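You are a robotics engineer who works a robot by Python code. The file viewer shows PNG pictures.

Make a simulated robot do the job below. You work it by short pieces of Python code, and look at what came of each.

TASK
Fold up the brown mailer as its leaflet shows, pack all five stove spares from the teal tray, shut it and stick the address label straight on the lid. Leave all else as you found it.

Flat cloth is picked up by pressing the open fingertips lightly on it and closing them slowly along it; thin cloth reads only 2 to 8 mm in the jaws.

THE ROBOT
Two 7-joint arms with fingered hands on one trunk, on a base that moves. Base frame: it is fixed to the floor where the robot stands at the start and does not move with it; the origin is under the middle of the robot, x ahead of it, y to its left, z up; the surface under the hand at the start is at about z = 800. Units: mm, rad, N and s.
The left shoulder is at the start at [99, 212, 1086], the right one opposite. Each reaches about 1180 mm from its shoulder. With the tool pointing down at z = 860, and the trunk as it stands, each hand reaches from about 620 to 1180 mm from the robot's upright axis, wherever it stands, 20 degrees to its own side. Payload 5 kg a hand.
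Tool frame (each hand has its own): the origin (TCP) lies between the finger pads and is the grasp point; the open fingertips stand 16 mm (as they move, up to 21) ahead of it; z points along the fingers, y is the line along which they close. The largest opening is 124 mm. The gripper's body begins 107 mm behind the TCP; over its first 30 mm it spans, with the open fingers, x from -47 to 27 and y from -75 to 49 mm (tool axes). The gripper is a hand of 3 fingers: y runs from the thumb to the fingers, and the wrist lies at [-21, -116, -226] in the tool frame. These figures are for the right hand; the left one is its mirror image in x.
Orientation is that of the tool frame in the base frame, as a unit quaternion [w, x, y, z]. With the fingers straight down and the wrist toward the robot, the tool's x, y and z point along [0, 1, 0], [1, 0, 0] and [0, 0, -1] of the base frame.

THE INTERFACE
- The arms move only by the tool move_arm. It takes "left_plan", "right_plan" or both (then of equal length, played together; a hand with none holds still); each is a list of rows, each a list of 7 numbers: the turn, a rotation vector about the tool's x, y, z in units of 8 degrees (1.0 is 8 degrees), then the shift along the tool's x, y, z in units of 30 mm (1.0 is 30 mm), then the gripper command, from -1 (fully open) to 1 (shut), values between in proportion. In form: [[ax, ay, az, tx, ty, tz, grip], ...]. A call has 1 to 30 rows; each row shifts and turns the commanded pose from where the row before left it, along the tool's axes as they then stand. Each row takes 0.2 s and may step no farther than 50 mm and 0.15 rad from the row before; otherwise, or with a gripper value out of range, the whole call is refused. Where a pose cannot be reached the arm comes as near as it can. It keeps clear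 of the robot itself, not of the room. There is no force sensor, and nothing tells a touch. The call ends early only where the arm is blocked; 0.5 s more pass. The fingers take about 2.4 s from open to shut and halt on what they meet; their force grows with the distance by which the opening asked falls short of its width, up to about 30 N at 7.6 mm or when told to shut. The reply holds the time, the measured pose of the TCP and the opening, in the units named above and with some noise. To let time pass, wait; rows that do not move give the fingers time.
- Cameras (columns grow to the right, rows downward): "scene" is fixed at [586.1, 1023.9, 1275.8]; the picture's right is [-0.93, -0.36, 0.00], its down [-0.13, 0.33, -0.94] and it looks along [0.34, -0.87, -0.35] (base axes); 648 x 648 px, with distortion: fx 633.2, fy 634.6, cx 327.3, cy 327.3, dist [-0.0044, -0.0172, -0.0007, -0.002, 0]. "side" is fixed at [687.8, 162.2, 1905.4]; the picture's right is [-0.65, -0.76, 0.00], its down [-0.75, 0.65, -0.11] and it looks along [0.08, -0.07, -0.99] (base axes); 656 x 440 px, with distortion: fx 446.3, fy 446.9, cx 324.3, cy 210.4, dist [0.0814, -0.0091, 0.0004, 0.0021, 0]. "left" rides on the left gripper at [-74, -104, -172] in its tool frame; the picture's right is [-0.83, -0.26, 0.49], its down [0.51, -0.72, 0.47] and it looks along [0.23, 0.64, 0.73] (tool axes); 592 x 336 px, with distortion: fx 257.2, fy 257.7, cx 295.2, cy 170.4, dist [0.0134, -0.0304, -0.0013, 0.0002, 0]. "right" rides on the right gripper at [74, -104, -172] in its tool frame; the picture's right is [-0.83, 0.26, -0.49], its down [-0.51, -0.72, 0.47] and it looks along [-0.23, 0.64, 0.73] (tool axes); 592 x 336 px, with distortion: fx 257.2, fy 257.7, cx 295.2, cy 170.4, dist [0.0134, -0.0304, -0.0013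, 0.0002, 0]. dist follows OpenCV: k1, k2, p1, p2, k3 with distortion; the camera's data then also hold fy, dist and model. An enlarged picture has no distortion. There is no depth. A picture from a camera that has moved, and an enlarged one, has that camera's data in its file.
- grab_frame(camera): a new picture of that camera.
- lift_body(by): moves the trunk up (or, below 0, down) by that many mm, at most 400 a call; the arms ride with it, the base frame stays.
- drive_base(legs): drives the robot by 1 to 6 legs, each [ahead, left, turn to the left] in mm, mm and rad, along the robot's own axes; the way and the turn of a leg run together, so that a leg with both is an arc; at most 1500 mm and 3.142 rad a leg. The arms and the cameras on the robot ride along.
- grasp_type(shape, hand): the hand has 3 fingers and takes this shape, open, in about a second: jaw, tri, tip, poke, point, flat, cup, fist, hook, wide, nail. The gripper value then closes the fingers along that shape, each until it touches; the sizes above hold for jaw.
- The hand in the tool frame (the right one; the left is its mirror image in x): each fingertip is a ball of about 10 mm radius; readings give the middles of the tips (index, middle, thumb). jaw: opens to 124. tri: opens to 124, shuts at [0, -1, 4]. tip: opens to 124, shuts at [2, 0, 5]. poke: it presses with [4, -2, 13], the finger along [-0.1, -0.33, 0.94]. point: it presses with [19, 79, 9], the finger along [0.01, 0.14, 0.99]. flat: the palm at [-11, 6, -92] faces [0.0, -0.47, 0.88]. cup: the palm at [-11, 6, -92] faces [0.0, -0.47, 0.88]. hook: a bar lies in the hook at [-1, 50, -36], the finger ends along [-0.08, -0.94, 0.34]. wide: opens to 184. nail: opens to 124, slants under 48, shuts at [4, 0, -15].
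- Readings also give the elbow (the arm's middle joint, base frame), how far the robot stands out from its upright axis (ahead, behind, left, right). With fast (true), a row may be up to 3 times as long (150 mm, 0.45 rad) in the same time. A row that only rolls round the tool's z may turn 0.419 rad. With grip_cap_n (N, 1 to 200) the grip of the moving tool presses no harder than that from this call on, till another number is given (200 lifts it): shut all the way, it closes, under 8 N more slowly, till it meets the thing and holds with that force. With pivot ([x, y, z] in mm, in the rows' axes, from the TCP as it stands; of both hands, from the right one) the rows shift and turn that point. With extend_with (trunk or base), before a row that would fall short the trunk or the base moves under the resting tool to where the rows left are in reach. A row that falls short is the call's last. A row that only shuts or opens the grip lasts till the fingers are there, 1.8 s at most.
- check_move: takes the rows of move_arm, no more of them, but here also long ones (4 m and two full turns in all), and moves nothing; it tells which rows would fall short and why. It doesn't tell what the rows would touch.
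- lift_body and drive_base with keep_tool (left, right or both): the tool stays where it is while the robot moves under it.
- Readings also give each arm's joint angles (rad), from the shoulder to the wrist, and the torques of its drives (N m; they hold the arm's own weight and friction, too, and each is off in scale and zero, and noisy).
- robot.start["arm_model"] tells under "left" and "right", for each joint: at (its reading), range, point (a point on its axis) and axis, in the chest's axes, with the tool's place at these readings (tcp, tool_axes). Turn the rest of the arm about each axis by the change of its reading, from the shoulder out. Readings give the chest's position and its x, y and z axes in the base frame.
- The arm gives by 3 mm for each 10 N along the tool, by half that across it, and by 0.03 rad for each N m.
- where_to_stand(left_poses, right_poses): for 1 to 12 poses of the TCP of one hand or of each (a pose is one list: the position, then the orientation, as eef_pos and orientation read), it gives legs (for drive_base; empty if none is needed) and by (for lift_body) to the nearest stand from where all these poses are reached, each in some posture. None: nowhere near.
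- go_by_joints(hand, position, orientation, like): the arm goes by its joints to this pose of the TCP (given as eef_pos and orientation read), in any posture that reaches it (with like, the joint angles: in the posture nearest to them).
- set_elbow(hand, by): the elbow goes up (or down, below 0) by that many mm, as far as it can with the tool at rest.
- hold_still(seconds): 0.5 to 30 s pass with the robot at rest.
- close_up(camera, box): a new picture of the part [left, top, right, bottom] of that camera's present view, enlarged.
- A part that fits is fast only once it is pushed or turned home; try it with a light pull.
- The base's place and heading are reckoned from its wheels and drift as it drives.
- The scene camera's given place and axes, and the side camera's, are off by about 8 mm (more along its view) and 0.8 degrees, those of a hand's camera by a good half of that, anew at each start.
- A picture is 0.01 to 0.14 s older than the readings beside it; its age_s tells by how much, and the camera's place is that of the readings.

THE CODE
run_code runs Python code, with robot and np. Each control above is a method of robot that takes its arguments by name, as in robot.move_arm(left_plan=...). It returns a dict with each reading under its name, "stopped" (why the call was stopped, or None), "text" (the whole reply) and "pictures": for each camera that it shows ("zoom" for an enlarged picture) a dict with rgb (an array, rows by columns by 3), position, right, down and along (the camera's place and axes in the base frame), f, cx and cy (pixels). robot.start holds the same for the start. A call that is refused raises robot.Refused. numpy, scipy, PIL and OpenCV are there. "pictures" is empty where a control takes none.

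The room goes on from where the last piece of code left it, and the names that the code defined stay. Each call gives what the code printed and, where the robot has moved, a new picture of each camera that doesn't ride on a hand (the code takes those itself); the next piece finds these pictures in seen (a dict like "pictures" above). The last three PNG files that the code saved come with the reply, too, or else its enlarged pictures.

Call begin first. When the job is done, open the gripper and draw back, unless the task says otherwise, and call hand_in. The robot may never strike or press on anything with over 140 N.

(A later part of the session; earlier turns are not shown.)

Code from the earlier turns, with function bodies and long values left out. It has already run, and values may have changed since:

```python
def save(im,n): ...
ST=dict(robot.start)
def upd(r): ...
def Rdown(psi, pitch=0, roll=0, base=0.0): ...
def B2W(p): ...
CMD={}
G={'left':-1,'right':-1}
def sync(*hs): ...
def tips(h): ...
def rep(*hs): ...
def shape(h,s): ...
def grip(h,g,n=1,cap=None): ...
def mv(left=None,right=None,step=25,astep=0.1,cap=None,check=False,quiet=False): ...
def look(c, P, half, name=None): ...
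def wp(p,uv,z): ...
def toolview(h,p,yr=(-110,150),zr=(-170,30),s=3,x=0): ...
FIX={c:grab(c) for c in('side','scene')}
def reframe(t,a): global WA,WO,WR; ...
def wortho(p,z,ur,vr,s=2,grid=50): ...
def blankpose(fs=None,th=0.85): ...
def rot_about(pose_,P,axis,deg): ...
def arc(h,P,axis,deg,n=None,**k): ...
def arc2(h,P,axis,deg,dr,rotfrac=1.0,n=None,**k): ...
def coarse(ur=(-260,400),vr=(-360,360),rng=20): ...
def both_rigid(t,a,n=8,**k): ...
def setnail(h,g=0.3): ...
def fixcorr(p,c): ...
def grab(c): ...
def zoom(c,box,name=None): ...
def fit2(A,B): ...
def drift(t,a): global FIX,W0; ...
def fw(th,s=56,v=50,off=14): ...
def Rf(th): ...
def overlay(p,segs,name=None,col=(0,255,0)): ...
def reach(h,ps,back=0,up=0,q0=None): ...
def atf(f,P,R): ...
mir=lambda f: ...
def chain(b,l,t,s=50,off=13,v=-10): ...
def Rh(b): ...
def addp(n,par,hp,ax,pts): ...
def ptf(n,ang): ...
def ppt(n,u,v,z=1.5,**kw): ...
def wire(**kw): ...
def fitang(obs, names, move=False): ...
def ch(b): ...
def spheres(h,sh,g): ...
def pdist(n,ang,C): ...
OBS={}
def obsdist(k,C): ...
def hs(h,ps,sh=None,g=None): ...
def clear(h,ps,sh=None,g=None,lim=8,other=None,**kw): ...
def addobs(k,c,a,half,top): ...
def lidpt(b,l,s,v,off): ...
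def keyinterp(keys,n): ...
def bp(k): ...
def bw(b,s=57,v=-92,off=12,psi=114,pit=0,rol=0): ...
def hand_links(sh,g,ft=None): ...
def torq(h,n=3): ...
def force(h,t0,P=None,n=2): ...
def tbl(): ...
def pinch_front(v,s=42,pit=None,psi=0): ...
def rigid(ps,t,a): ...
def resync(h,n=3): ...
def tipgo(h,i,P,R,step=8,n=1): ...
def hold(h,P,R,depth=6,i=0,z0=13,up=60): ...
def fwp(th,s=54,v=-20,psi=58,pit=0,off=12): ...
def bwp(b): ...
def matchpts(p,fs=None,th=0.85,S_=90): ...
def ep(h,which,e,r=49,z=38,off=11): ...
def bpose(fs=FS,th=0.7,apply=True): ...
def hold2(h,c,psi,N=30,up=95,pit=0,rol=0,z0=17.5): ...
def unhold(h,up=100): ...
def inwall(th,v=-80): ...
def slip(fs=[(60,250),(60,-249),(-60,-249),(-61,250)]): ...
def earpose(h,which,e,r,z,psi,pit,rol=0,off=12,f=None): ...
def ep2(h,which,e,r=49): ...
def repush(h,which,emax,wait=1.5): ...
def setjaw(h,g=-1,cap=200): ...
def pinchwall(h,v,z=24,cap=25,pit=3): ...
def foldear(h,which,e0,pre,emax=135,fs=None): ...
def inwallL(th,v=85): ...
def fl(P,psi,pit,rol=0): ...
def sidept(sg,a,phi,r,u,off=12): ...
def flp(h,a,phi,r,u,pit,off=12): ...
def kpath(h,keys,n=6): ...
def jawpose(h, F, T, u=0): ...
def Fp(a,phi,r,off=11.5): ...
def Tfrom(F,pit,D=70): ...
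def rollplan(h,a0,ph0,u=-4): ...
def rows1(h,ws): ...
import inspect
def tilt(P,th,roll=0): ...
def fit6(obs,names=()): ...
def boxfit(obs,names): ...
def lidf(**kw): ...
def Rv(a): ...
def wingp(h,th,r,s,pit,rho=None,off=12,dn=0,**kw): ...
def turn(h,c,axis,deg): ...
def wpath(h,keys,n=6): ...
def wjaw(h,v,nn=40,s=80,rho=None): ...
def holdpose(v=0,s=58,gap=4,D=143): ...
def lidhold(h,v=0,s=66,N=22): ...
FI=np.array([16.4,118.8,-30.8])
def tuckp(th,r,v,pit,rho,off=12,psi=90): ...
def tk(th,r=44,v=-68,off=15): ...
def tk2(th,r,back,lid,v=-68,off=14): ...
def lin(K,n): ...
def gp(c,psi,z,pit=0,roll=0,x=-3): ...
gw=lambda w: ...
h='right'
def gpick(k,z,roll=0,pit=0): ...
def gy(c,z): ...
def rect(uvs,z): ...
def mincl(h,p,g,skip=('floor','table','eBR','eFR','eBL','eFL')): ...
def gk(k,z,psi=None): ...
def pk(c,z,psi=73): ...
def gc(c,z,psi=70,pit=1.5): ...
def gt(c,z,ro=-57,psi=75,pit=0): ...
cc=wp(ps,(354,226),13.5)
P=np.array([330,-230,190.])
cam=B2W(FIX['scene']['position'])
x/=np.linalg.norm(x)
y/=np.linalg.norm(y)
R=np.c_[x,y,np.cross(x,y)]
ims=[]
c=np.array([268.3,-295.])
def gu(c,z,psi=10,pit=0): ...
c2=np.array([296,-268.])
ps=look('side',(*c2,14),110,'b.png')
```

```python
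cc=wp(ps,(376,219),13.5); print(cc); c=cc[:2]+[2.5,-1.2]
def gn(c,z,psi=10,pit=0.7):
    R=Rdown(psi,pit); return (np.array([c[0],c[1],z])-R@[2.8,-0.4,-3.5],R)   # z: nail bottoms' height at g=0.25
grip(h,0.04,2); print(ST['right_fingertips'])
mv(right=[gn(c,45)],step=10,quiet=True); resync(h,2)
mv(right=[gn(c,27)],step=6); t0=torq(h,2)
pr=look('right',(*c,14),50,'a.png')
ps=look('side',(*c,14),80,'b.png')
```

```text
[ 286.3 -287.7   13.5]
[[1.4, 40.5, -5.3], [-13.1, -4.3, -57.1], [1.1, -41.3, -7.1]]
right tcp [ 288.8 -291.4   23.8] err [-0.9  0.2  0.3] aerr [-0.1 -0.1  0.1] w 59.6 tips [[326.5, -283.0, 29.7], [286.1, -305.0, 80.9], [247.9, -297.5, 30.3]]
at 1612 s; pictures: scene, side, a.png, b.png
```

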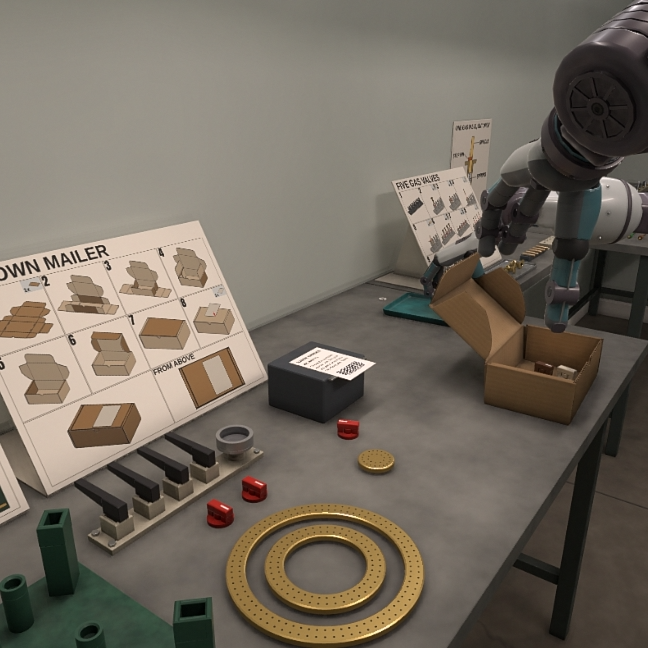

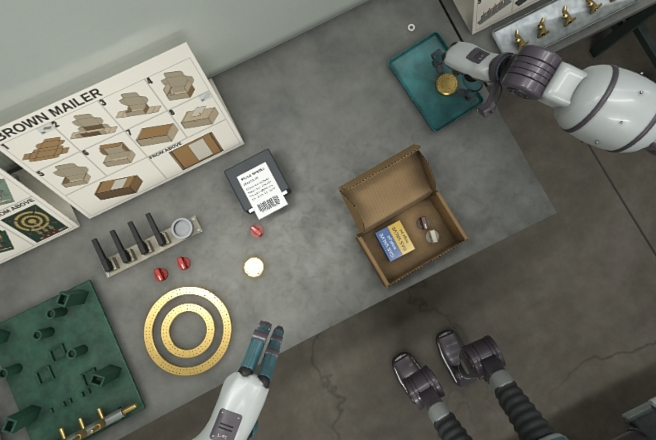

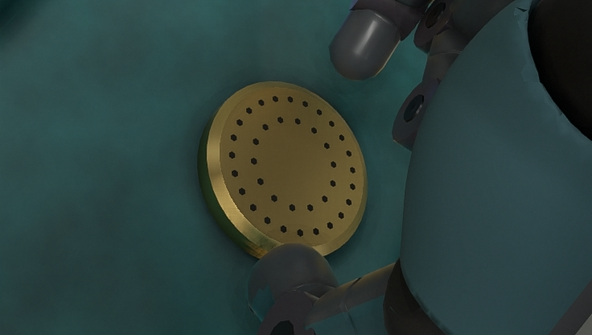

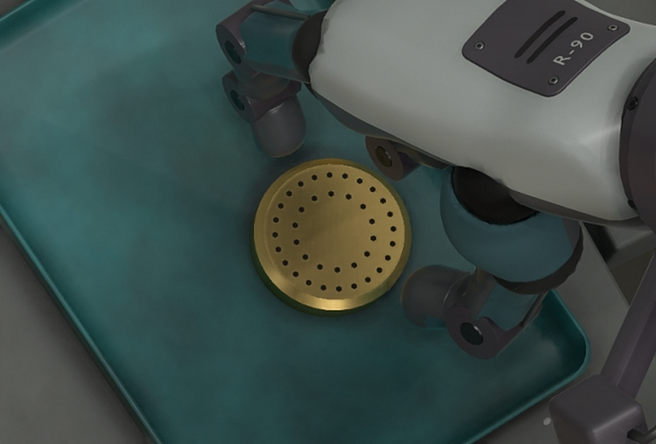

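```python
I_,T_,C_=wp(ps,(278,131),29.7),wp(ps,(430,296),30.3),wp(ps,(334,232),13.5); off=(C_-(I_+T_)/2)[:2]; print(I_,T_,C_,off,wp(pr,(293,162),13.5))
tm=(tips(h)[0]+tips(h)[2])/2; c=tm[:2]+off; print(c)
mv(right=[gn(c,15)],step=4); print(force(h,t0))
for z,g in((10.5,0.1),(6,0.17)):
    w=(*gn(c,z),g); mv(right=[w,w],quiet=True,cap=8); print(z,g,force(h,t0),tips(h)[[0,2]].round(1).tolist(),ST['right_gripper_width'])
mv(right=[gn(c,3)],step=2,quiet=True)
grip(h,1,1,cap=6); grip(h,1,2); print(force(h,t0),tips(h)[[0,2]].round(1).tolist(),ST['right_gripper_width'],ST['right_fingertips'])
pr=look('right',(*c,14),50,'a.png')
mv(right=[(CMD[h][0]+[0,0,5],None)],step=2.5)
mv(right=[(CMD[h][0]+[0,0,6],None)],step=3)
pr=look('right',(*c,20),50,'b.png')
```

```text
[ 324.  -282.9   29.7] [ 246.3 -296.9   30.3] [ 286.2 -287.7   13.5] [1.1 2.2] [ 289.8 -286.8   13.5]
[ 288.3 -288.1]
right tcp [ 288.  -290.3   10.6] err [-1.3  0.5 -0.9] aerr [-0.2  0.   0.1] w 59.6 tips [[325.7, -281.9, 16.4], [285.4, -303.9, 67.7], [247.0, -296.5, 17.2]]
[ 0.5 -0.2 -0.4]
10.5 0.1 [ 0.3 -0.2  0.7] [[325.5, -281.5, 16.1], [249.9, -295.3, 17.4]] 55.4
6 0.17 [ 0.7 -0.1  4.2] [[322.6, -282.6, 14.0], [252.6, -294.8, 15.8]] 53.3
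[ 2.  -0.6  4.1] [[324.9, -283.1, 14.3], [255.6, -296.6, 15.7]] 51.4 [[3.2, 35.0, -10.4], [-12.2, -3.4, -66.7], [2.1, -35.6, -13.3]]
right tcp [ 289.9 -291.     4.6] err [ 0.6 -0.2  0.1] aerr [ 0.  -0.1  0.1] w 52.0 tips [[324.0, -283.3, 15.7], [287.7, -303.8, 71.2], [254.4, -295.1, 18.2]]
right tcp [ 288.3 -291.    10.6] err [-0.9 -0.2  0.1] aerr [-0.2  0.   0.1] w 51.4 tips [[319.6, -282.0, 22.6], [286.4, -303.6, 77.3], [254.6, -295.1, 24.0]]
at 1622 s; pictures: scene, side, a.png, b.png
```

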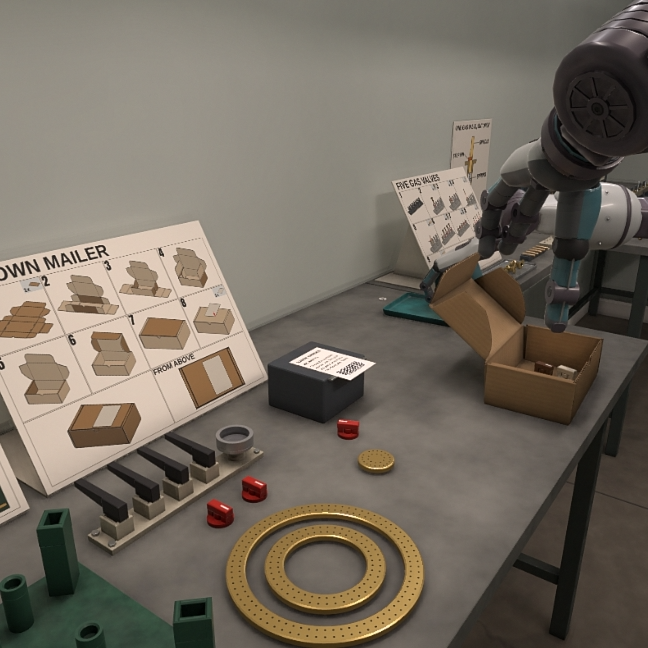

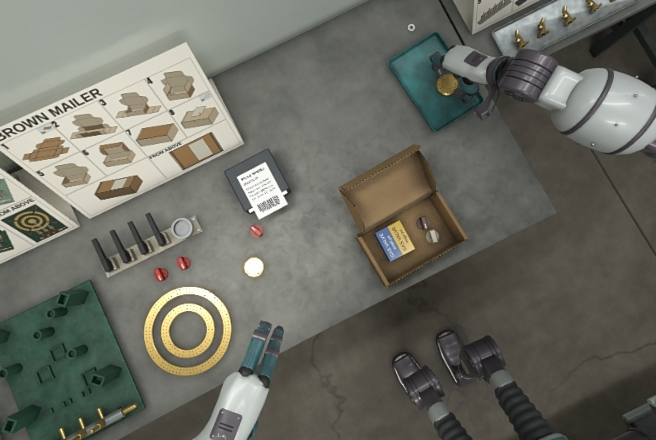

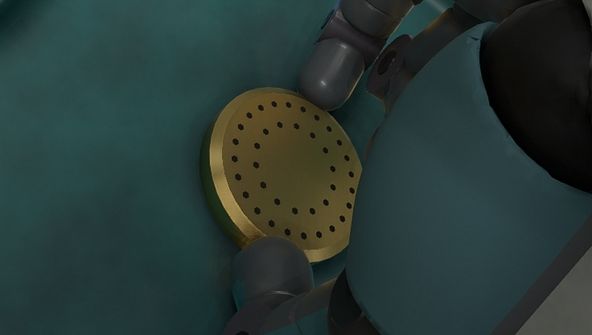

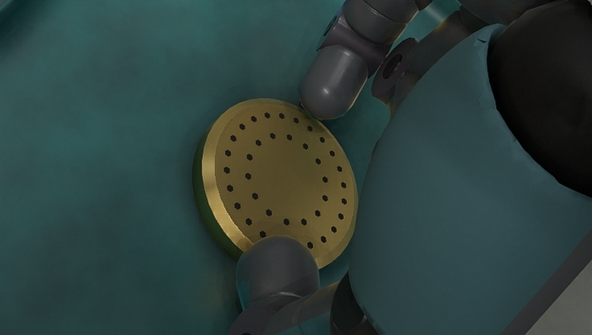

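```python
ps=look('side',(*c,14),80,'a.png'); print(ST['right_fingertips'],force(h,t0))
print(wp(pr,(280,181),13.5),wp(pr,(280,181),18))
```

```text
[[3.4, 32.5, -11.6], [-12.2, -3.4, -66.7], [1.9, -33.8, -13.8]] [ 1.6  0.6 -1. ]
[ 285.4 -287.2   13.5] [ 282.2 -285.9   18. ]
at 1625 s; pictures: scene, side, a.png
```

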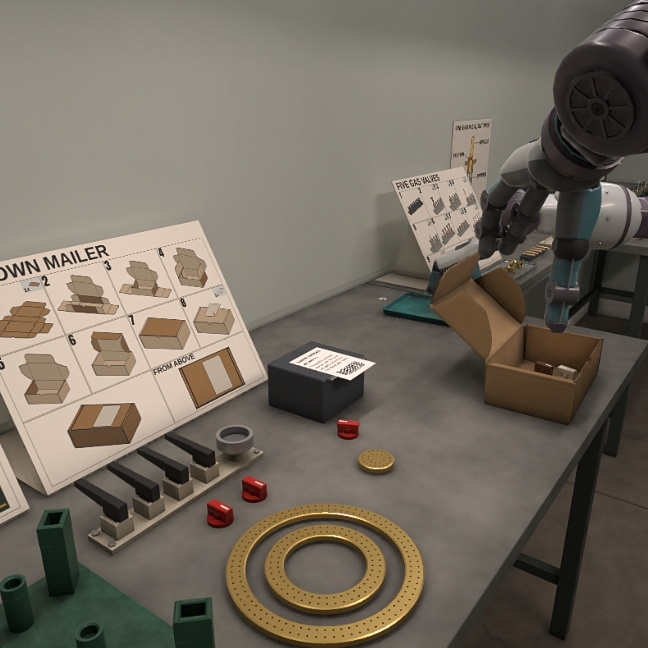

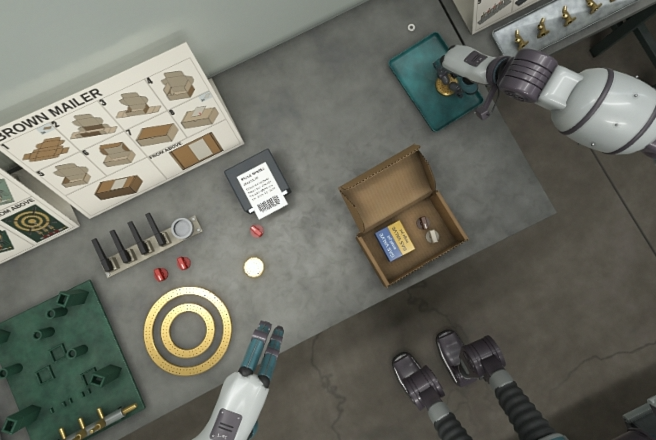

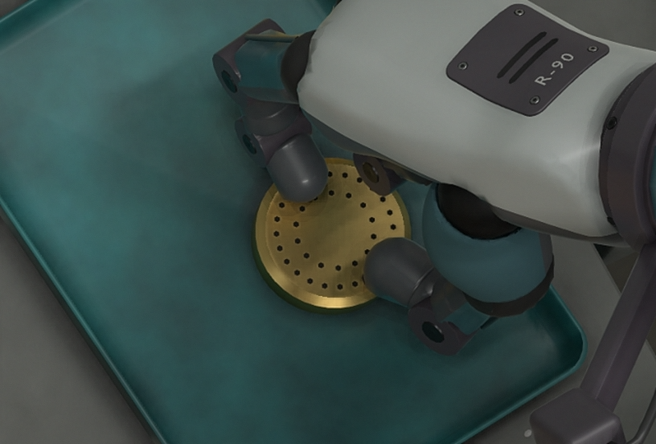

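```python
mv(right=[gn(c,30)],step=6,quiet=True)
grip(h,-0.3,1,cap=200); grip(h,0.04,3); print(ST['right_fingertips'])
ps=look('side',(*c,14),80,'a.png')
```

```text
[[1.0, 40.2, -5.0], [-13.2, -4.2, -56.6], [1.2, -40.1, -6.5]]
at 1631 s; pictures: scene, side, a.png
```

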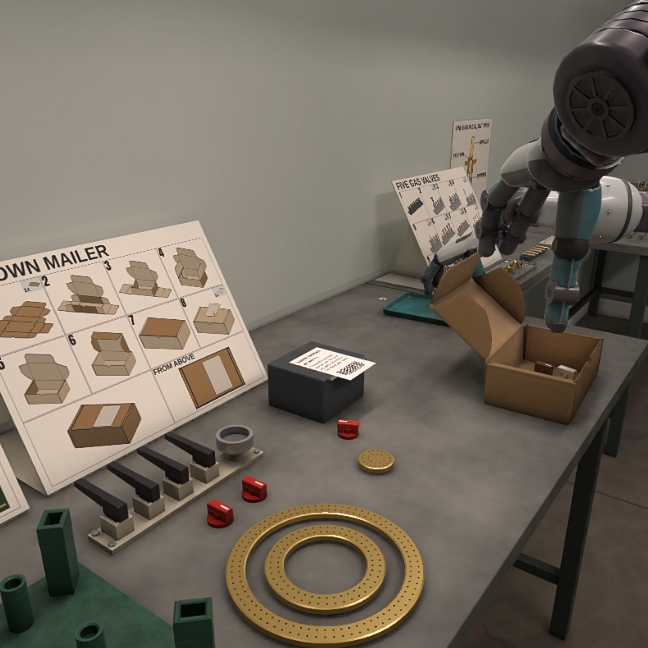

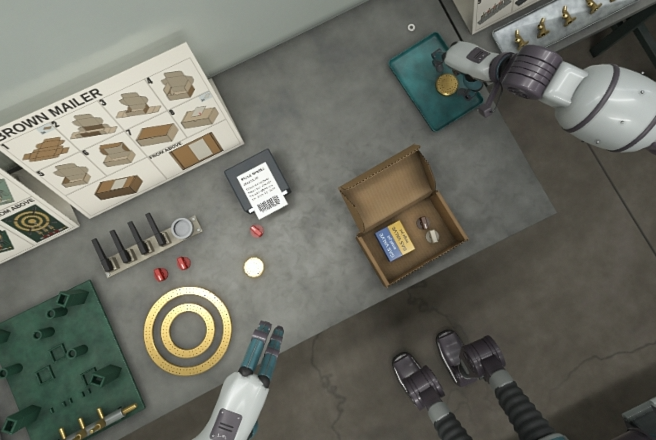

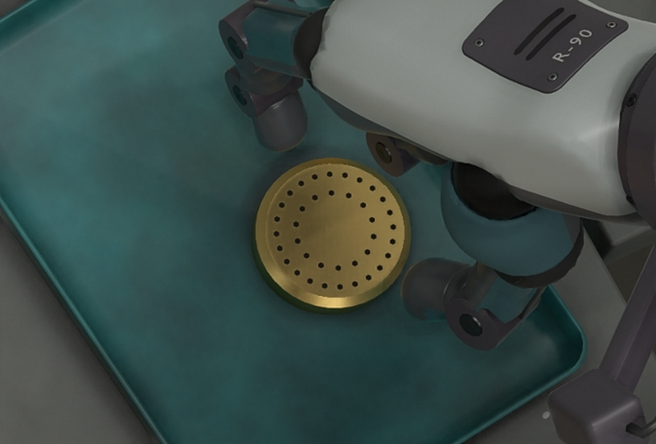

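```python
c=np.array([288.,-288.])
def st(): 
    T=tips(h)[[0,2]]; return force(h,t0).round(1),T.round(1).tolist(),round(np.linalg.norm(T[0]-T[1]),1),ST['right_gripper_width']
mv(right=[gn(c,15,pit=1.8)],step=4,quiet=True); t0=torq(h,2)
for z,g in((10.5,0.1),(7,0.17),(6.3,0.24),(6.3,0.31),(6.3,0.38)):
    w=(*gn(c,z,pit=1.8),g); mv(right=[w,w,w],quiet=True,cap=200); print(z,g,st())
pr=look('right',(*c,14),50,'a.png')
```

```text
10.5 0.1 (array([-1.7, -1. ,  2.3]), [[321.5, -283.0, 16.5], [252.1, -296.5, 16.2]], np.float64(70.6), 54.4)
7 0.17 (array([-1.4, -0.4,  2.8]), [[320.7, -281.3, 15.9], [252.3, -293.3, 15.0]], np.float64(69.4), 53.1)
6.3 0.24 (array([-0.8, -0.8,  2.5]), [[320.7, -282.8, 16.7], [252.5, -295.1, 15.9]], np.float64(69.3), 52.3)
6.3 0.31 (array([-1.6, -0.8,  2.6]), [[321.9, -282.8, 15.1], [252.5, -294.6, 15.5]], np.float64(70.3), 52.2)
6.3 0.38 (array([-0.9, -0.9,  2.2]), [[321.9, -282.8, 15.2], [252.5, -294.6, 15.5]], np.float64(70.3), 52.2)
at 1641 s; pictures: scene, side, a.png
```

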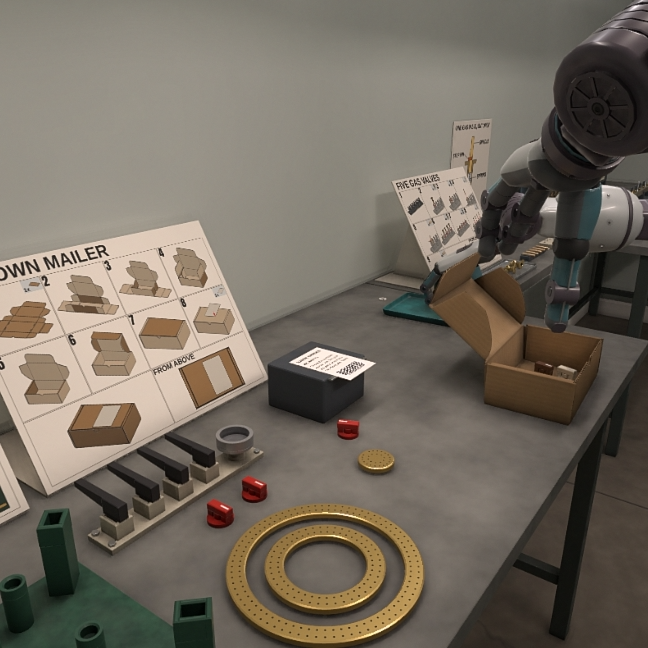

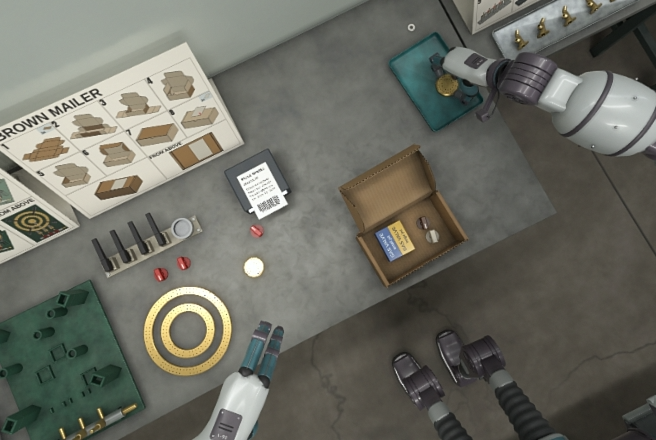

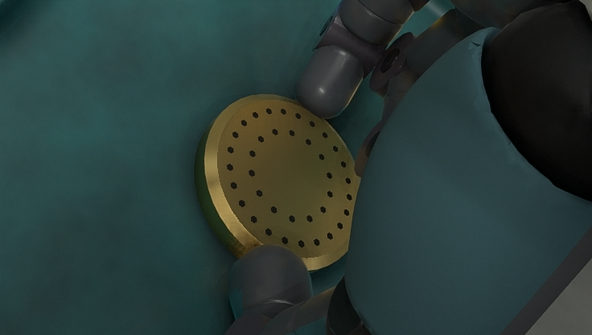

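```python
for i in range(4):
    mv(right=[(CMD[h][0]+[0,0,2.5],None)],step=2.5,quiet=True); print(st())
pr=look('right',(*c,24),50,'a.png')
ps=look('side',(*c,14),80,'b.png')
```

```text
(array([ 0.1, -1. ,  0.7]), [[320.6, -280.8, 17.8], [253.0, -293.9, 17.0]], np.float64(68.8), 51.5)
(array([-0.7,  0. ,  0. ]), [[318.7, -284.6, 20.1], [254.3, -295.9, 20.1]], np.float64(65.3), 50.9)
(array([-0.1, -0.6, -2.3]), [[320.8, -283.4, 22.3], [254.5, -294.9, 23.1]], np.float64(67.3), 50.9)
(array([-0.6, -0.1, -2.4]), [[320.9, -283.4, 24.7], [255.9, -294.5, 25.1]], np.float64(65.9), 50.9)
at 1648 s; pictures: scene, side, a.png, b.png
```

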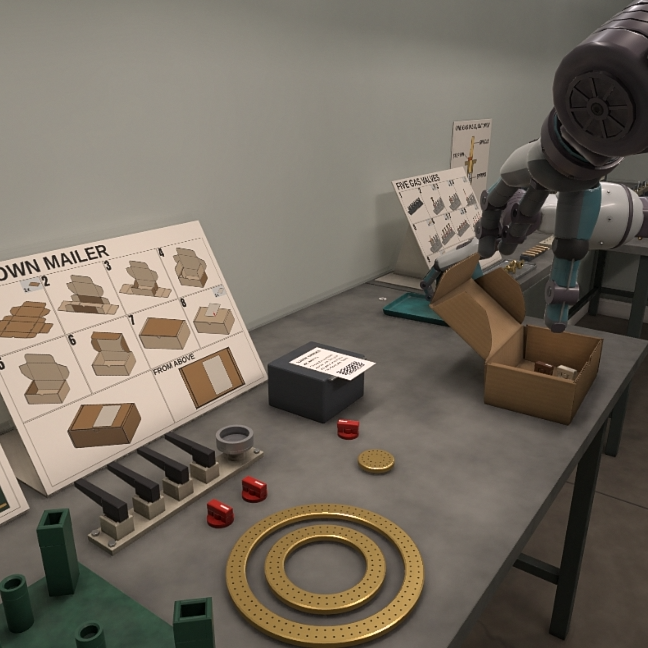

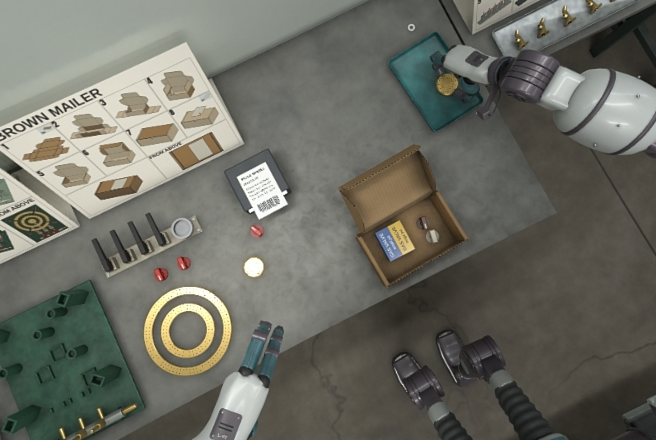

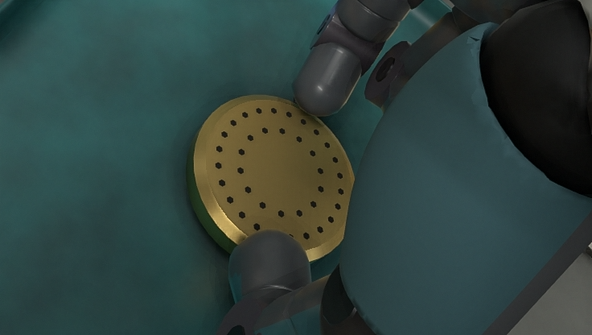

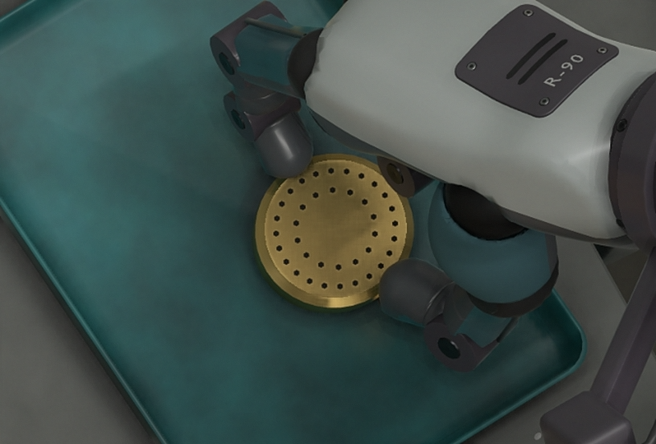

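```python
for i in range(3):
    mv(right=[(CMD[h][0]+[0,0,5],None)],step=2.5,quiet=True); print(st())
pr=look('right',(*c,34),50,'a.png')
grip(h,G[h],15); print(st())
pr=look('right',(*c,34),50,'b.png')
ps=look('side',(*c,24),80,'c.png')
```

```text
(array([-1. , -0.5, -2.4]), [[319.3, -282.7, 30.4], [254.3, -293.8, 31.1]], np.float64(65.9), 50.9)
(array([ 0. , -0.8, -2.2]), [[320.4, -281.8, 35.6], [255.4, -293.0, 36.1]], np.float64(65.9), 50.9)
(array([-0.6, -1.1, -2.1]), [[319.0, -281.2, 41.5], [254.0, -292.2, 42.0]], np.float64(65.9), 50.9)
(array([-0.3, -0.3, -2.6]), [[319.0, -281.1, 41.3], [254.7, -293.8, 42.1]], np.float64(65.6), 51.3)
at 1657 s; pictures: scene, side, a.png, b.png, c.png
```

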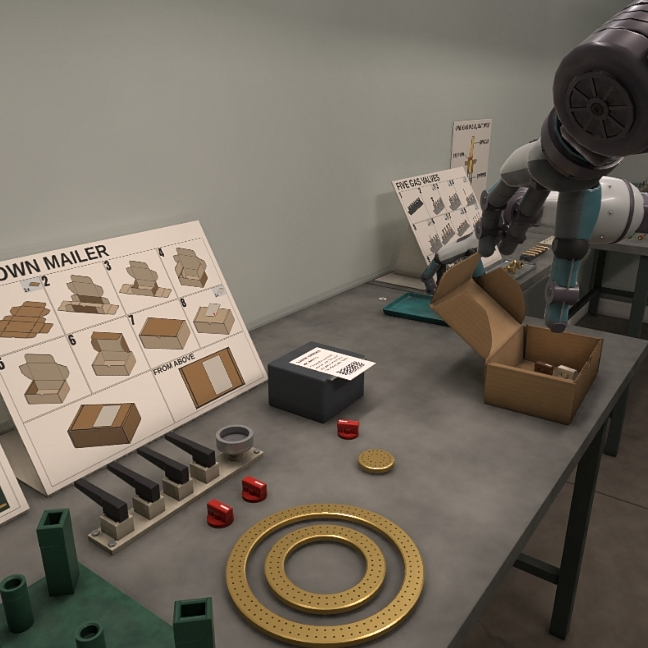

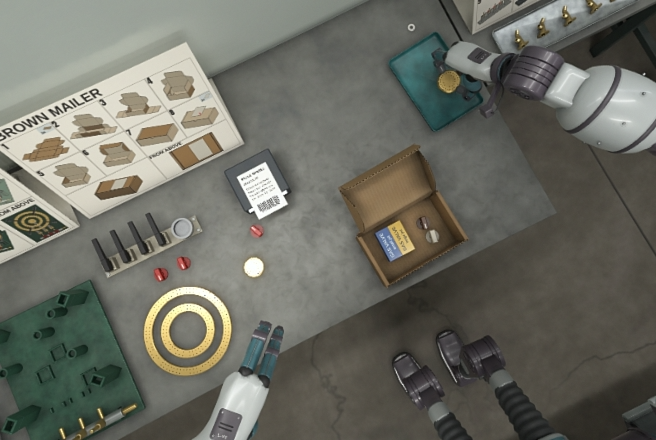

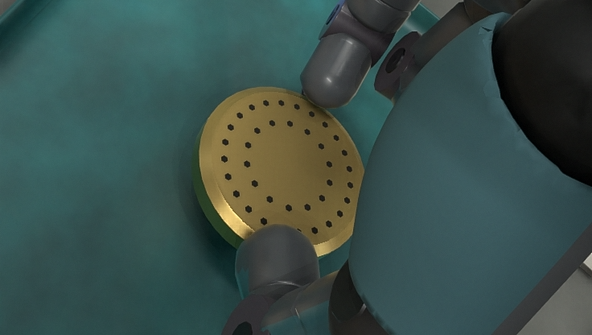

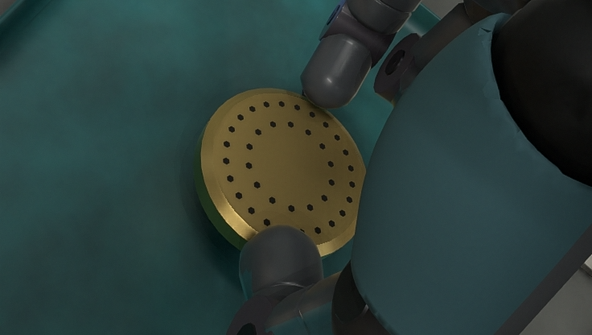

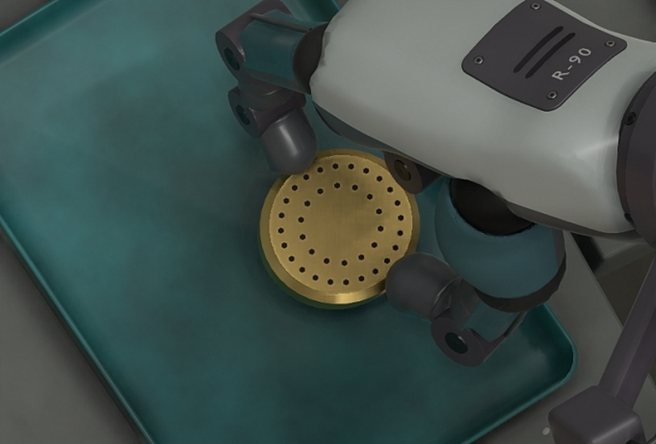

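```python
def gN(c,z,psi): return gn(c,z,psi,1.8)
path=[gN(c,45,10),gN((220,-275),45,30),gN((120,-255),42,60),gN((20,-230),42,80)]
path2=[gN((15,-215),100,80),gN((15,-100),100,80),gN((15,16),100,80),gN((15,16),60,80),gN((15,16),33,80)]
print(reach(h,path+path2)[0])
for p in path+path2: print(clear(h,p,'nail',0.3,lim=14))
mv(right=path[:1],step=3,quiet=True)
mv(right=path[1:],step=9,astep=0.045); print(st())
pr=look('right',CMD[h][0],50,'a.png')
```

```text
['0.85', '0.74', '0.63', '0.46', '0.41', '0.35', '0.36', '0.38', '0.39']
T3-tray:7 I3-tray:9 T2-tray:10
T3-tray:7 I3-tray:9






I1-eBL:8 I1-iL:8 I2-eBL:8 I2-iL:8 I3-blue:8 I1-pL:9 I2-pL:9 T3-yel:9 T2-brown:12
right tcp [  22.9 -232.4   39.9] err [ 0.1 -2.4  1.4] aerr [-0.2  0.1  0.1] w 51.3 tips [[25.4, -199.9, 53.0], [33.8, -239.5, 110.8], [14.9, -264.6, 52.9]]
(array([ 5.2, -0.7,  5.3]), [[25.4, -199.9, 53.0], [14.9, -264.6, 52.9]], np.float64(65.5), 51.3)
at 1668 s; pictures: scene, side, a.png
```

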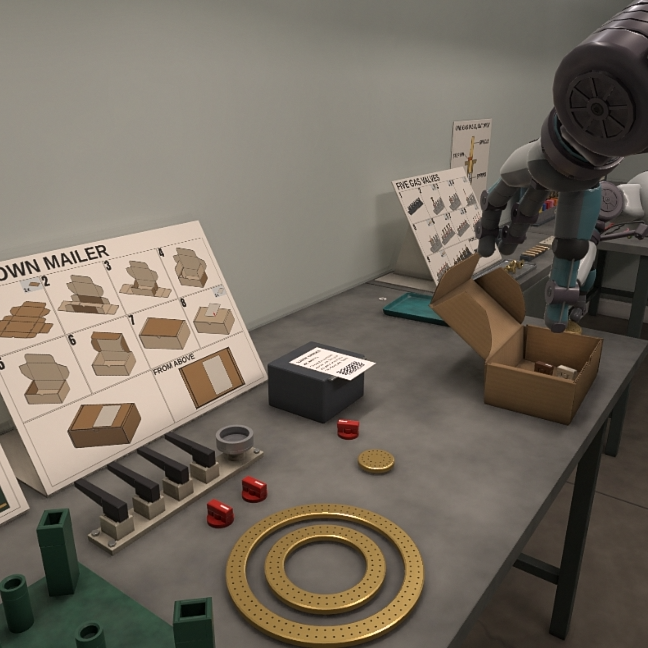

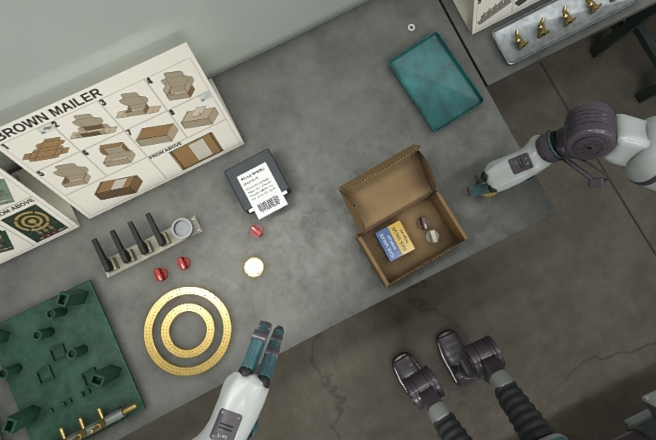

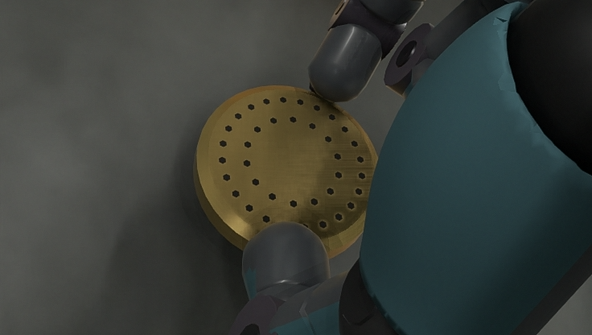

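```python
mv(right=path2[:3],step=8,quiet=True); print(st())
mv(right=[gN((14,17),50,80)],step=6,quiet=True); t0=torq(h,2)
pr=look('right',CMD[h][0],60,'a.png')
for z in(44,39,35,33):
    mv(right=[gN((14,17),z,80)],step=2.5,quiet=True); print(z,st())
pr=look('right',CMD[h][0],60,'b.png')
```

```text
(array([ 1.2, -9. ,  5.3]), [[20.3, 46.2, 111.0], [9.8, -18.5, 110.7]], np.float64(65.5), 51.3)
44 (array([ 0.7, -0.5,  1.6]), [[20.3, 46.9, 55.8], [9.7, -17.8, 55.3]], np.float64(65.5), 51.3)
39 (array([0.9, 1.1, 0.1]), [[18.7, 46.5, 50.0], [8.2, -18.2, 49.7]], np.float64(65.5), 51.3)
35 (array([0.6, 0. , 1.8]), [[19.0, 46.4, 46.2], [8.2, -17.8, 46.5]], np.float64(65.0), 51.3)
33 (array([ 0.5, -0. ,  2.5]), [[19.9, 47.1, 44.6], [8.8, -16.5, 45.2]], np.float64(64.6), 51.3)
at 1685 s; pictures: scene, side, a.png, b.png
```

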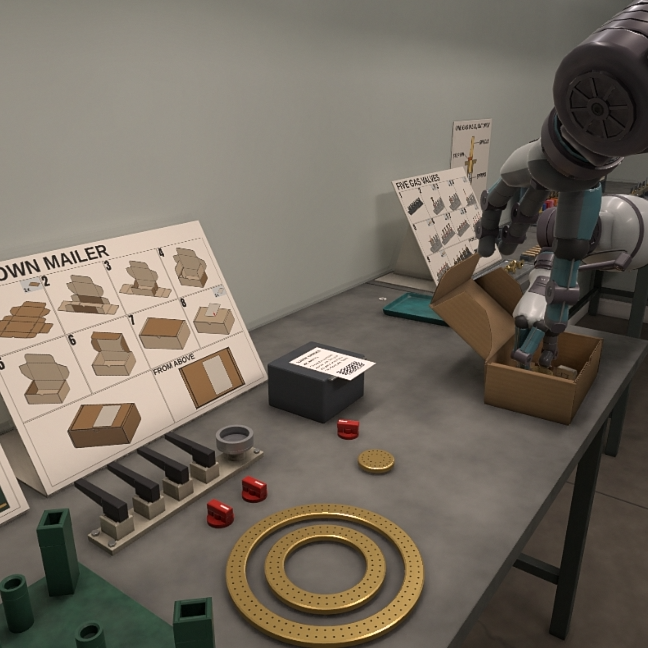

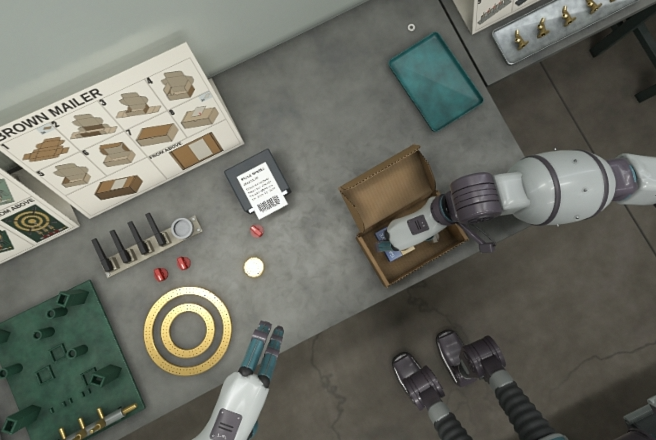

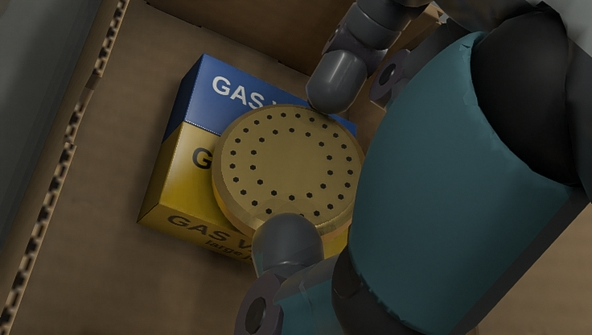

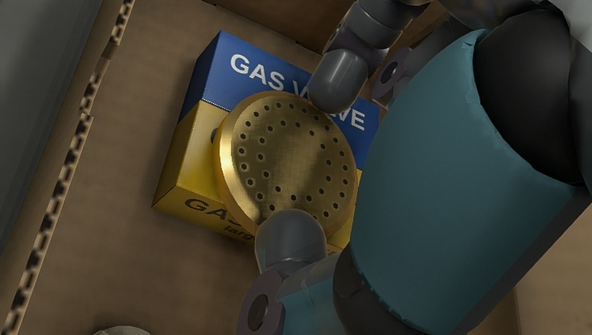

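```python
mv(right=[gN((14,21),33,80)],step=2,quiet=True); mv(right=[gN((14,21),31.5,80)],step=2,quiet=True); print(st())
grip(h,0.1,2); print(st())
mv(right=[gN((14,20),45,80)],step=3,quiet=True)
mv(right=[gN((14,16),115,80)],step=12,quiet=True)
mv(right=[gN((0,-250),130,80)],quiet=True)
ps=look('side',(20,0,40),130); overlay(ps,wire(),'a.png')
pt2=zoom('side',(370,20,520,140),'b.png')
```

```text
(array([ 0.4, -0. ,  3.7]), [[19.3, 49.8, 43.5], [8.3, -13.8, 44.1]], np.float64(64.6), 51.2)
(array([0.6, 0.8, 4.2]), [[22.0, 54.5, 38.9], [12.3, -15.9, 38.9]], np.float64(71.1), 55.8)
at 1697 s; pictures: scene, side, a.png, b.png
```

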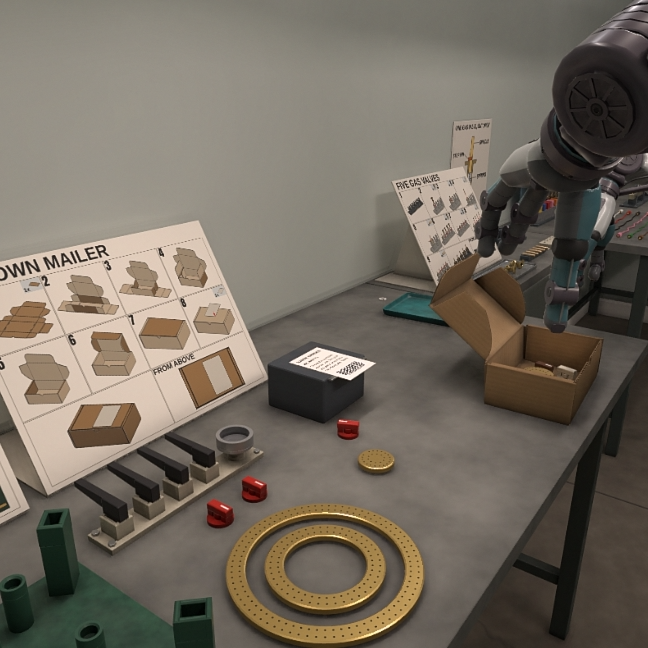

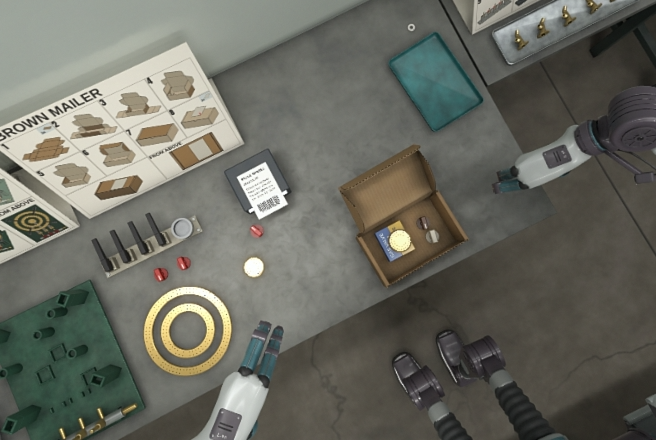

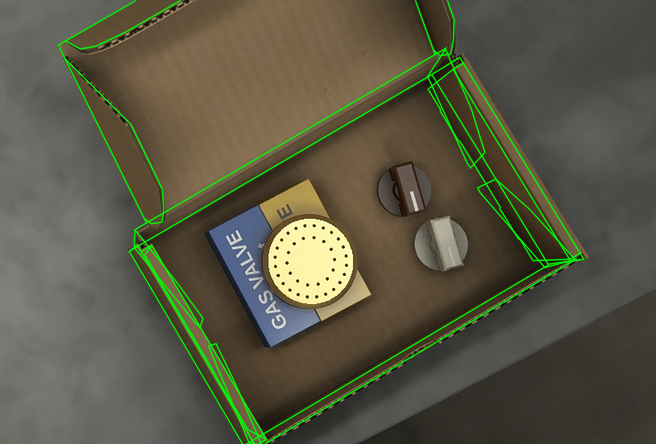

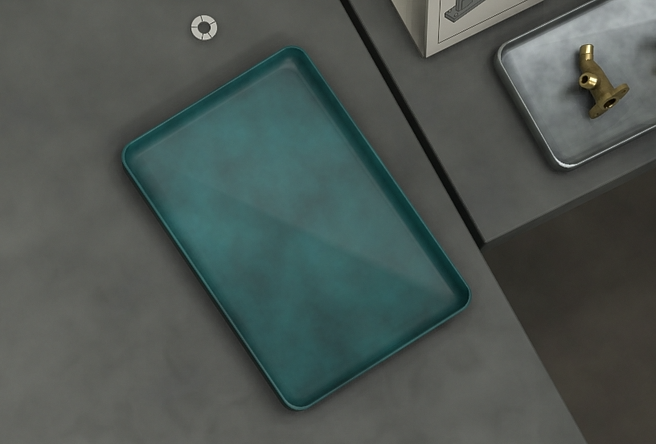

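```python
mv(right=[gN((40,-300),200,80)],quiet=True)
grip('right',-1,1); shape('right','flat'); grip('right',-1,4)
r=upd(robot.drive_base(legs=[[-195,0,0]])); print(r['stopped'],ST['robot x, y, heading']); sync('left','right'); rep()
shape('left','wide'); grip('left',-1,3); print(ST['left_fingertips'],ST['left_gripper_width'])
for g in(-0.7,-0.5): grip('left',g,3,cap=200); print(g,ST['left_fingertips'],ST['left_gripper_width'])
grip('left',-0.8,3); print(ST['left_fingertips'],ST['left_gripper_width'])
print(ST['right_fingertips'])
```

```text
None [-127.8, 175.7, -0.265]
left tcp [-240.9  401.7  299.8] err [0. 0. 0.] aerr [0. 0. 0.] w 116.9 tips [[-201.4, 343.7, 314.9], [-182.4, 358.2, 312.9], [-286.6, 454.7, 279.7]]
right tcp [-153.  -292.8  198.1] err [0. 0. 0.] aerr [0. 0. 0.] w 0.2 tips [[-149.1, -176.9, 227.0], [-114.8, -166.8, 225.5], [-192.8, -217.6, 258.1]]
[[-9.2, 100.9, -19.2], [16.1, 101.6, -18.2], [0.9, -102.9, -18.8]] 183.0
-0.7 [[-8.5, 87.0, -5.5], [16.2, 88.2, -4.4], [-0.2, -87.7, -6.4]] 155.7
-0.5 [[-9.1, 79.2, 0.0], [15.9, 78.2, 0.5], [0.0, -79.2, -2.8]] 137.3
[[-9.2, 91.7, -8.9], [15.8, 93.5, -9.3], [0.3, -93.5, -10.9]] 165.4
[[16.4, 115.6, -25.6], [-15.6, 131.5, -23.8], [52.5, 68.8, -57.9]]
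at 1716 s; pictures: scene, side
```

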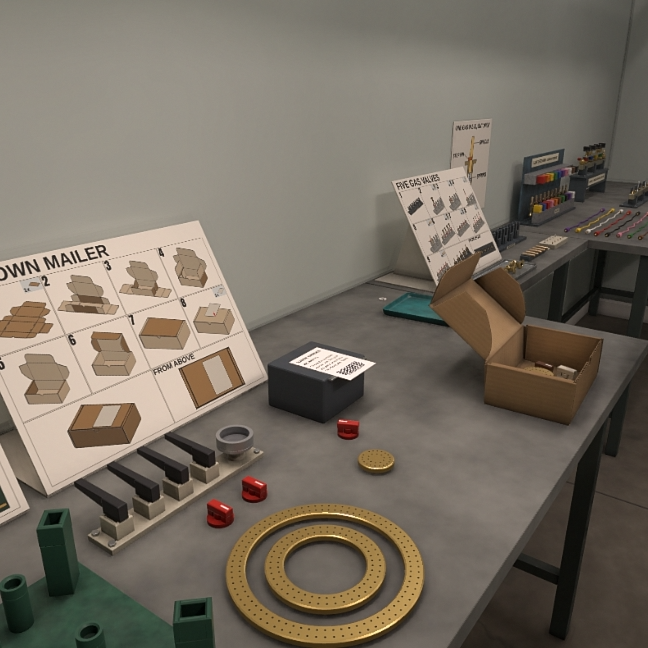

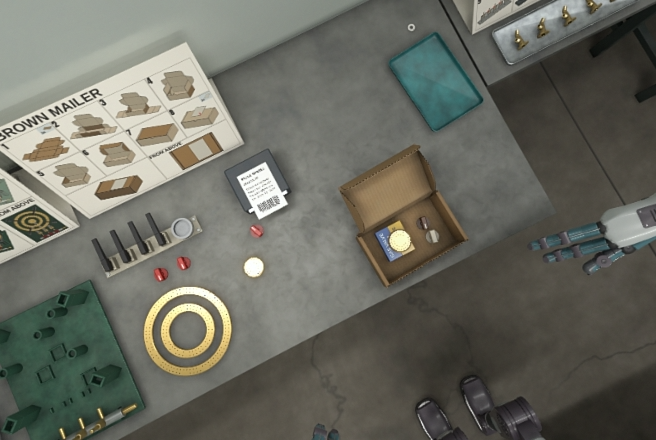

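```python
pds=zoom('side',(205,140,325,240),'a.png'); pdc=zoom('scene',(260,310,390,440),'b.png')
pc=look('scene',(60,0,90),170); overlay(pc,wire(),'c.png')
def clampp(v=80,z=44,ro=60,du=2):
    R=Rdown(0,0,ro); return (np.array([du,v,z])-R@[3.5,0,-2],R)
for ro in(-60,60):
    p=clampp(ro=ro); print(ro,p[0]+p[1]@[21,-116,-226],reach('left',[p])[0])
```

```text
-60 [-114.   282.7  140.8] ['0.59']
60 [-114.  -105.2  171.2] ['X378']
at 1716 s; pictures: a.png, b.png, c.png
```

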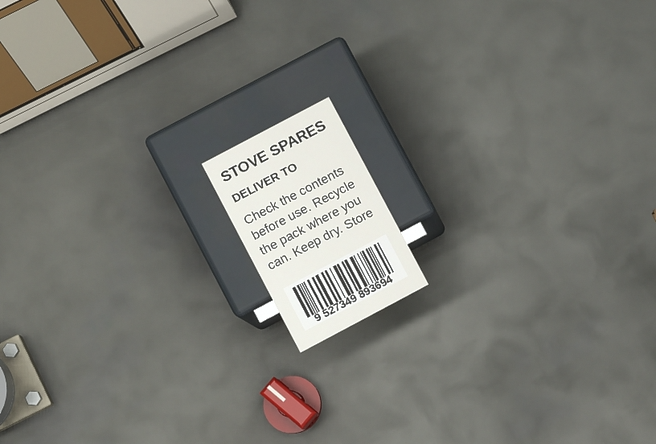

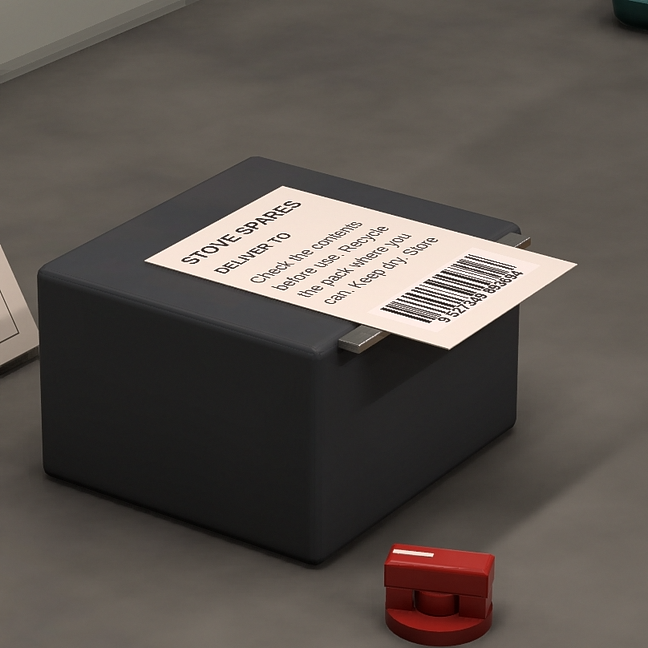

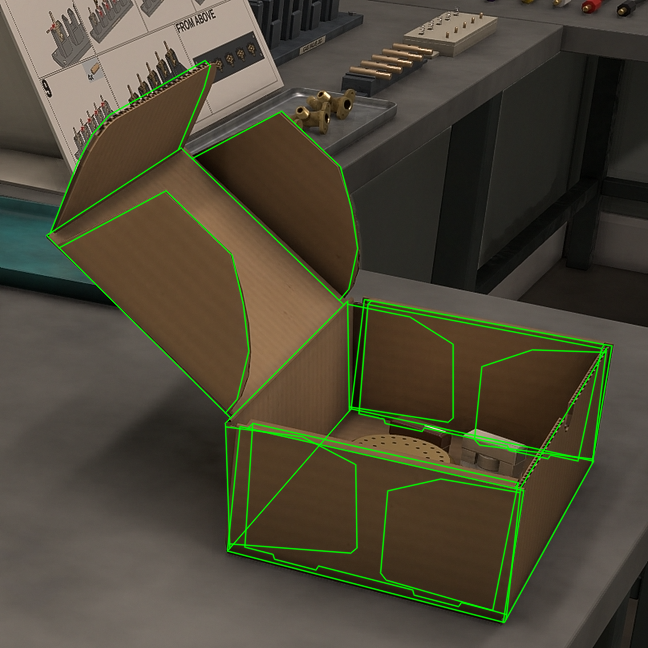

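```python
for k in('blue','yel','brown'): OBS.pop(k,None)
CP=[clampp(190,110,-60,4),clampp(150,50,-60,4),clampp(80,42,-60,4)]
for p in CP: print(clear('left',p,'wide',-1,lim=20))
print(reach('left',CP)[0])
def lidp(beta,s=100,v=-66,off=14,back=87,rho=35,psi=80,pit=24):
    P=ppt('lid',134.5+s,v,1.5-off,back=back,lid=beta-back); return atf(FI,P,Rv(rho)@Rdown(psi,pit))
oth=hs('left',CP[-1],'wide',-1)
for b,v,off in((36,-140,22),(36,-66,22),(45,-66,14),(70,-66,14),(95,-66,14),(120,-66,14)):
    p=lidp(b,v=v,off=off); print(b,(p[0]+p[1]@FI).round(),reach('right',[p])[0],clear('right',p,'flat',-1,lim=14,other=oth,back=87,lid=b-87), '|',clear('left',CP[-1],'wide',-1,lim=14,back=87,lid=b-87))
```

```text
T2-sL:-1 T2-front:2 T2-pL:2 T2-eFL:3 I2-lid:4 I2-wL:4 I3-lid:6 T2-iL:6 I3-wL:8
['0.57', '0.61', '0.60']
36 [ 164. -140.  110.] ['0.73']  | T2-sL:-1 T2-front:2 T2-pL:2 T2-eFL:3 I2-lid:6 I2-wL:6 T2-iL:6 I3-lid:9 T1-sL:10
36 [164. -66. 110.] ['0.83'] M2-lid:-4 M1-lid:0 M2-tuck:0 M2-wR:0 M1-wR:1 I2-lid:3 I2-wR:4 M1-tuck:5 I1-wR:8 | T2-sL:-1 T2-front:2 T2-pL:2 T2-eFL:3 I2-lid:6 I2-wL:6 T2-iL:6 I3-lid:9 T1-sL:10
45 [151. -66. 130.] ['0.84'] M2-lid:-7 I2-lid:-5 I2-wR:-4 M2-tuck:-4 M1-lid:-1 M2-wR:-1 M1-wR:1 I3-lid:2 M1-tuck:3 | T2-sL:-1 T2-front:2 T2-pL:2 T2-eFL:3 T2-iL:6 I2-lid:9 I2-wL:9 T1-sL:10 T1-pL:11
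70 [118. -66. 158.] ['0.87'] I2-lid:-6 I2-wR:-5 I3-lid:2 I1-wR:4 I1-lid:6 M1-lid:6 M2-lid:6 M2-tuck:8 T3-wR:8 | T2-sL:-1 T2-front:2 T2-pL:2 T2-eFL:3 T2-iL:6 T1-sL:10 T1-pL:11 T3-front:12 T3-sL:12
95 [ 76. -66. 170.] ['0.92'] I2-lid:-5 I2-wR:-4 I3-lid:2 I1-wR:5 I1-lid:6 T3-wR:9 I3-wR:11 | T2-sL:-1 T2-front:2 T2-pL:2 T2-eFL:3 T2-iL:6 T1-sL:10 T1-pL:11 T3-front:12 T3-sL:12
120 [ 33. -66. 163.] ['0.91'] I2-lid:-3 I2-wR:-2 I3-lid:2 I1-wR:6 I1-lid:7 T3-wR:9 I3-wR:11 I2-tuck:14 | T2-sL:-1 T2-front:2 T2-pL:2 T2-eFL:3 T2-iL:6 T1-sL:10 T1-pL:11 T3-front:12 T3-sL:12
at 1716 s; pictures: none, as the robot has not moved
```

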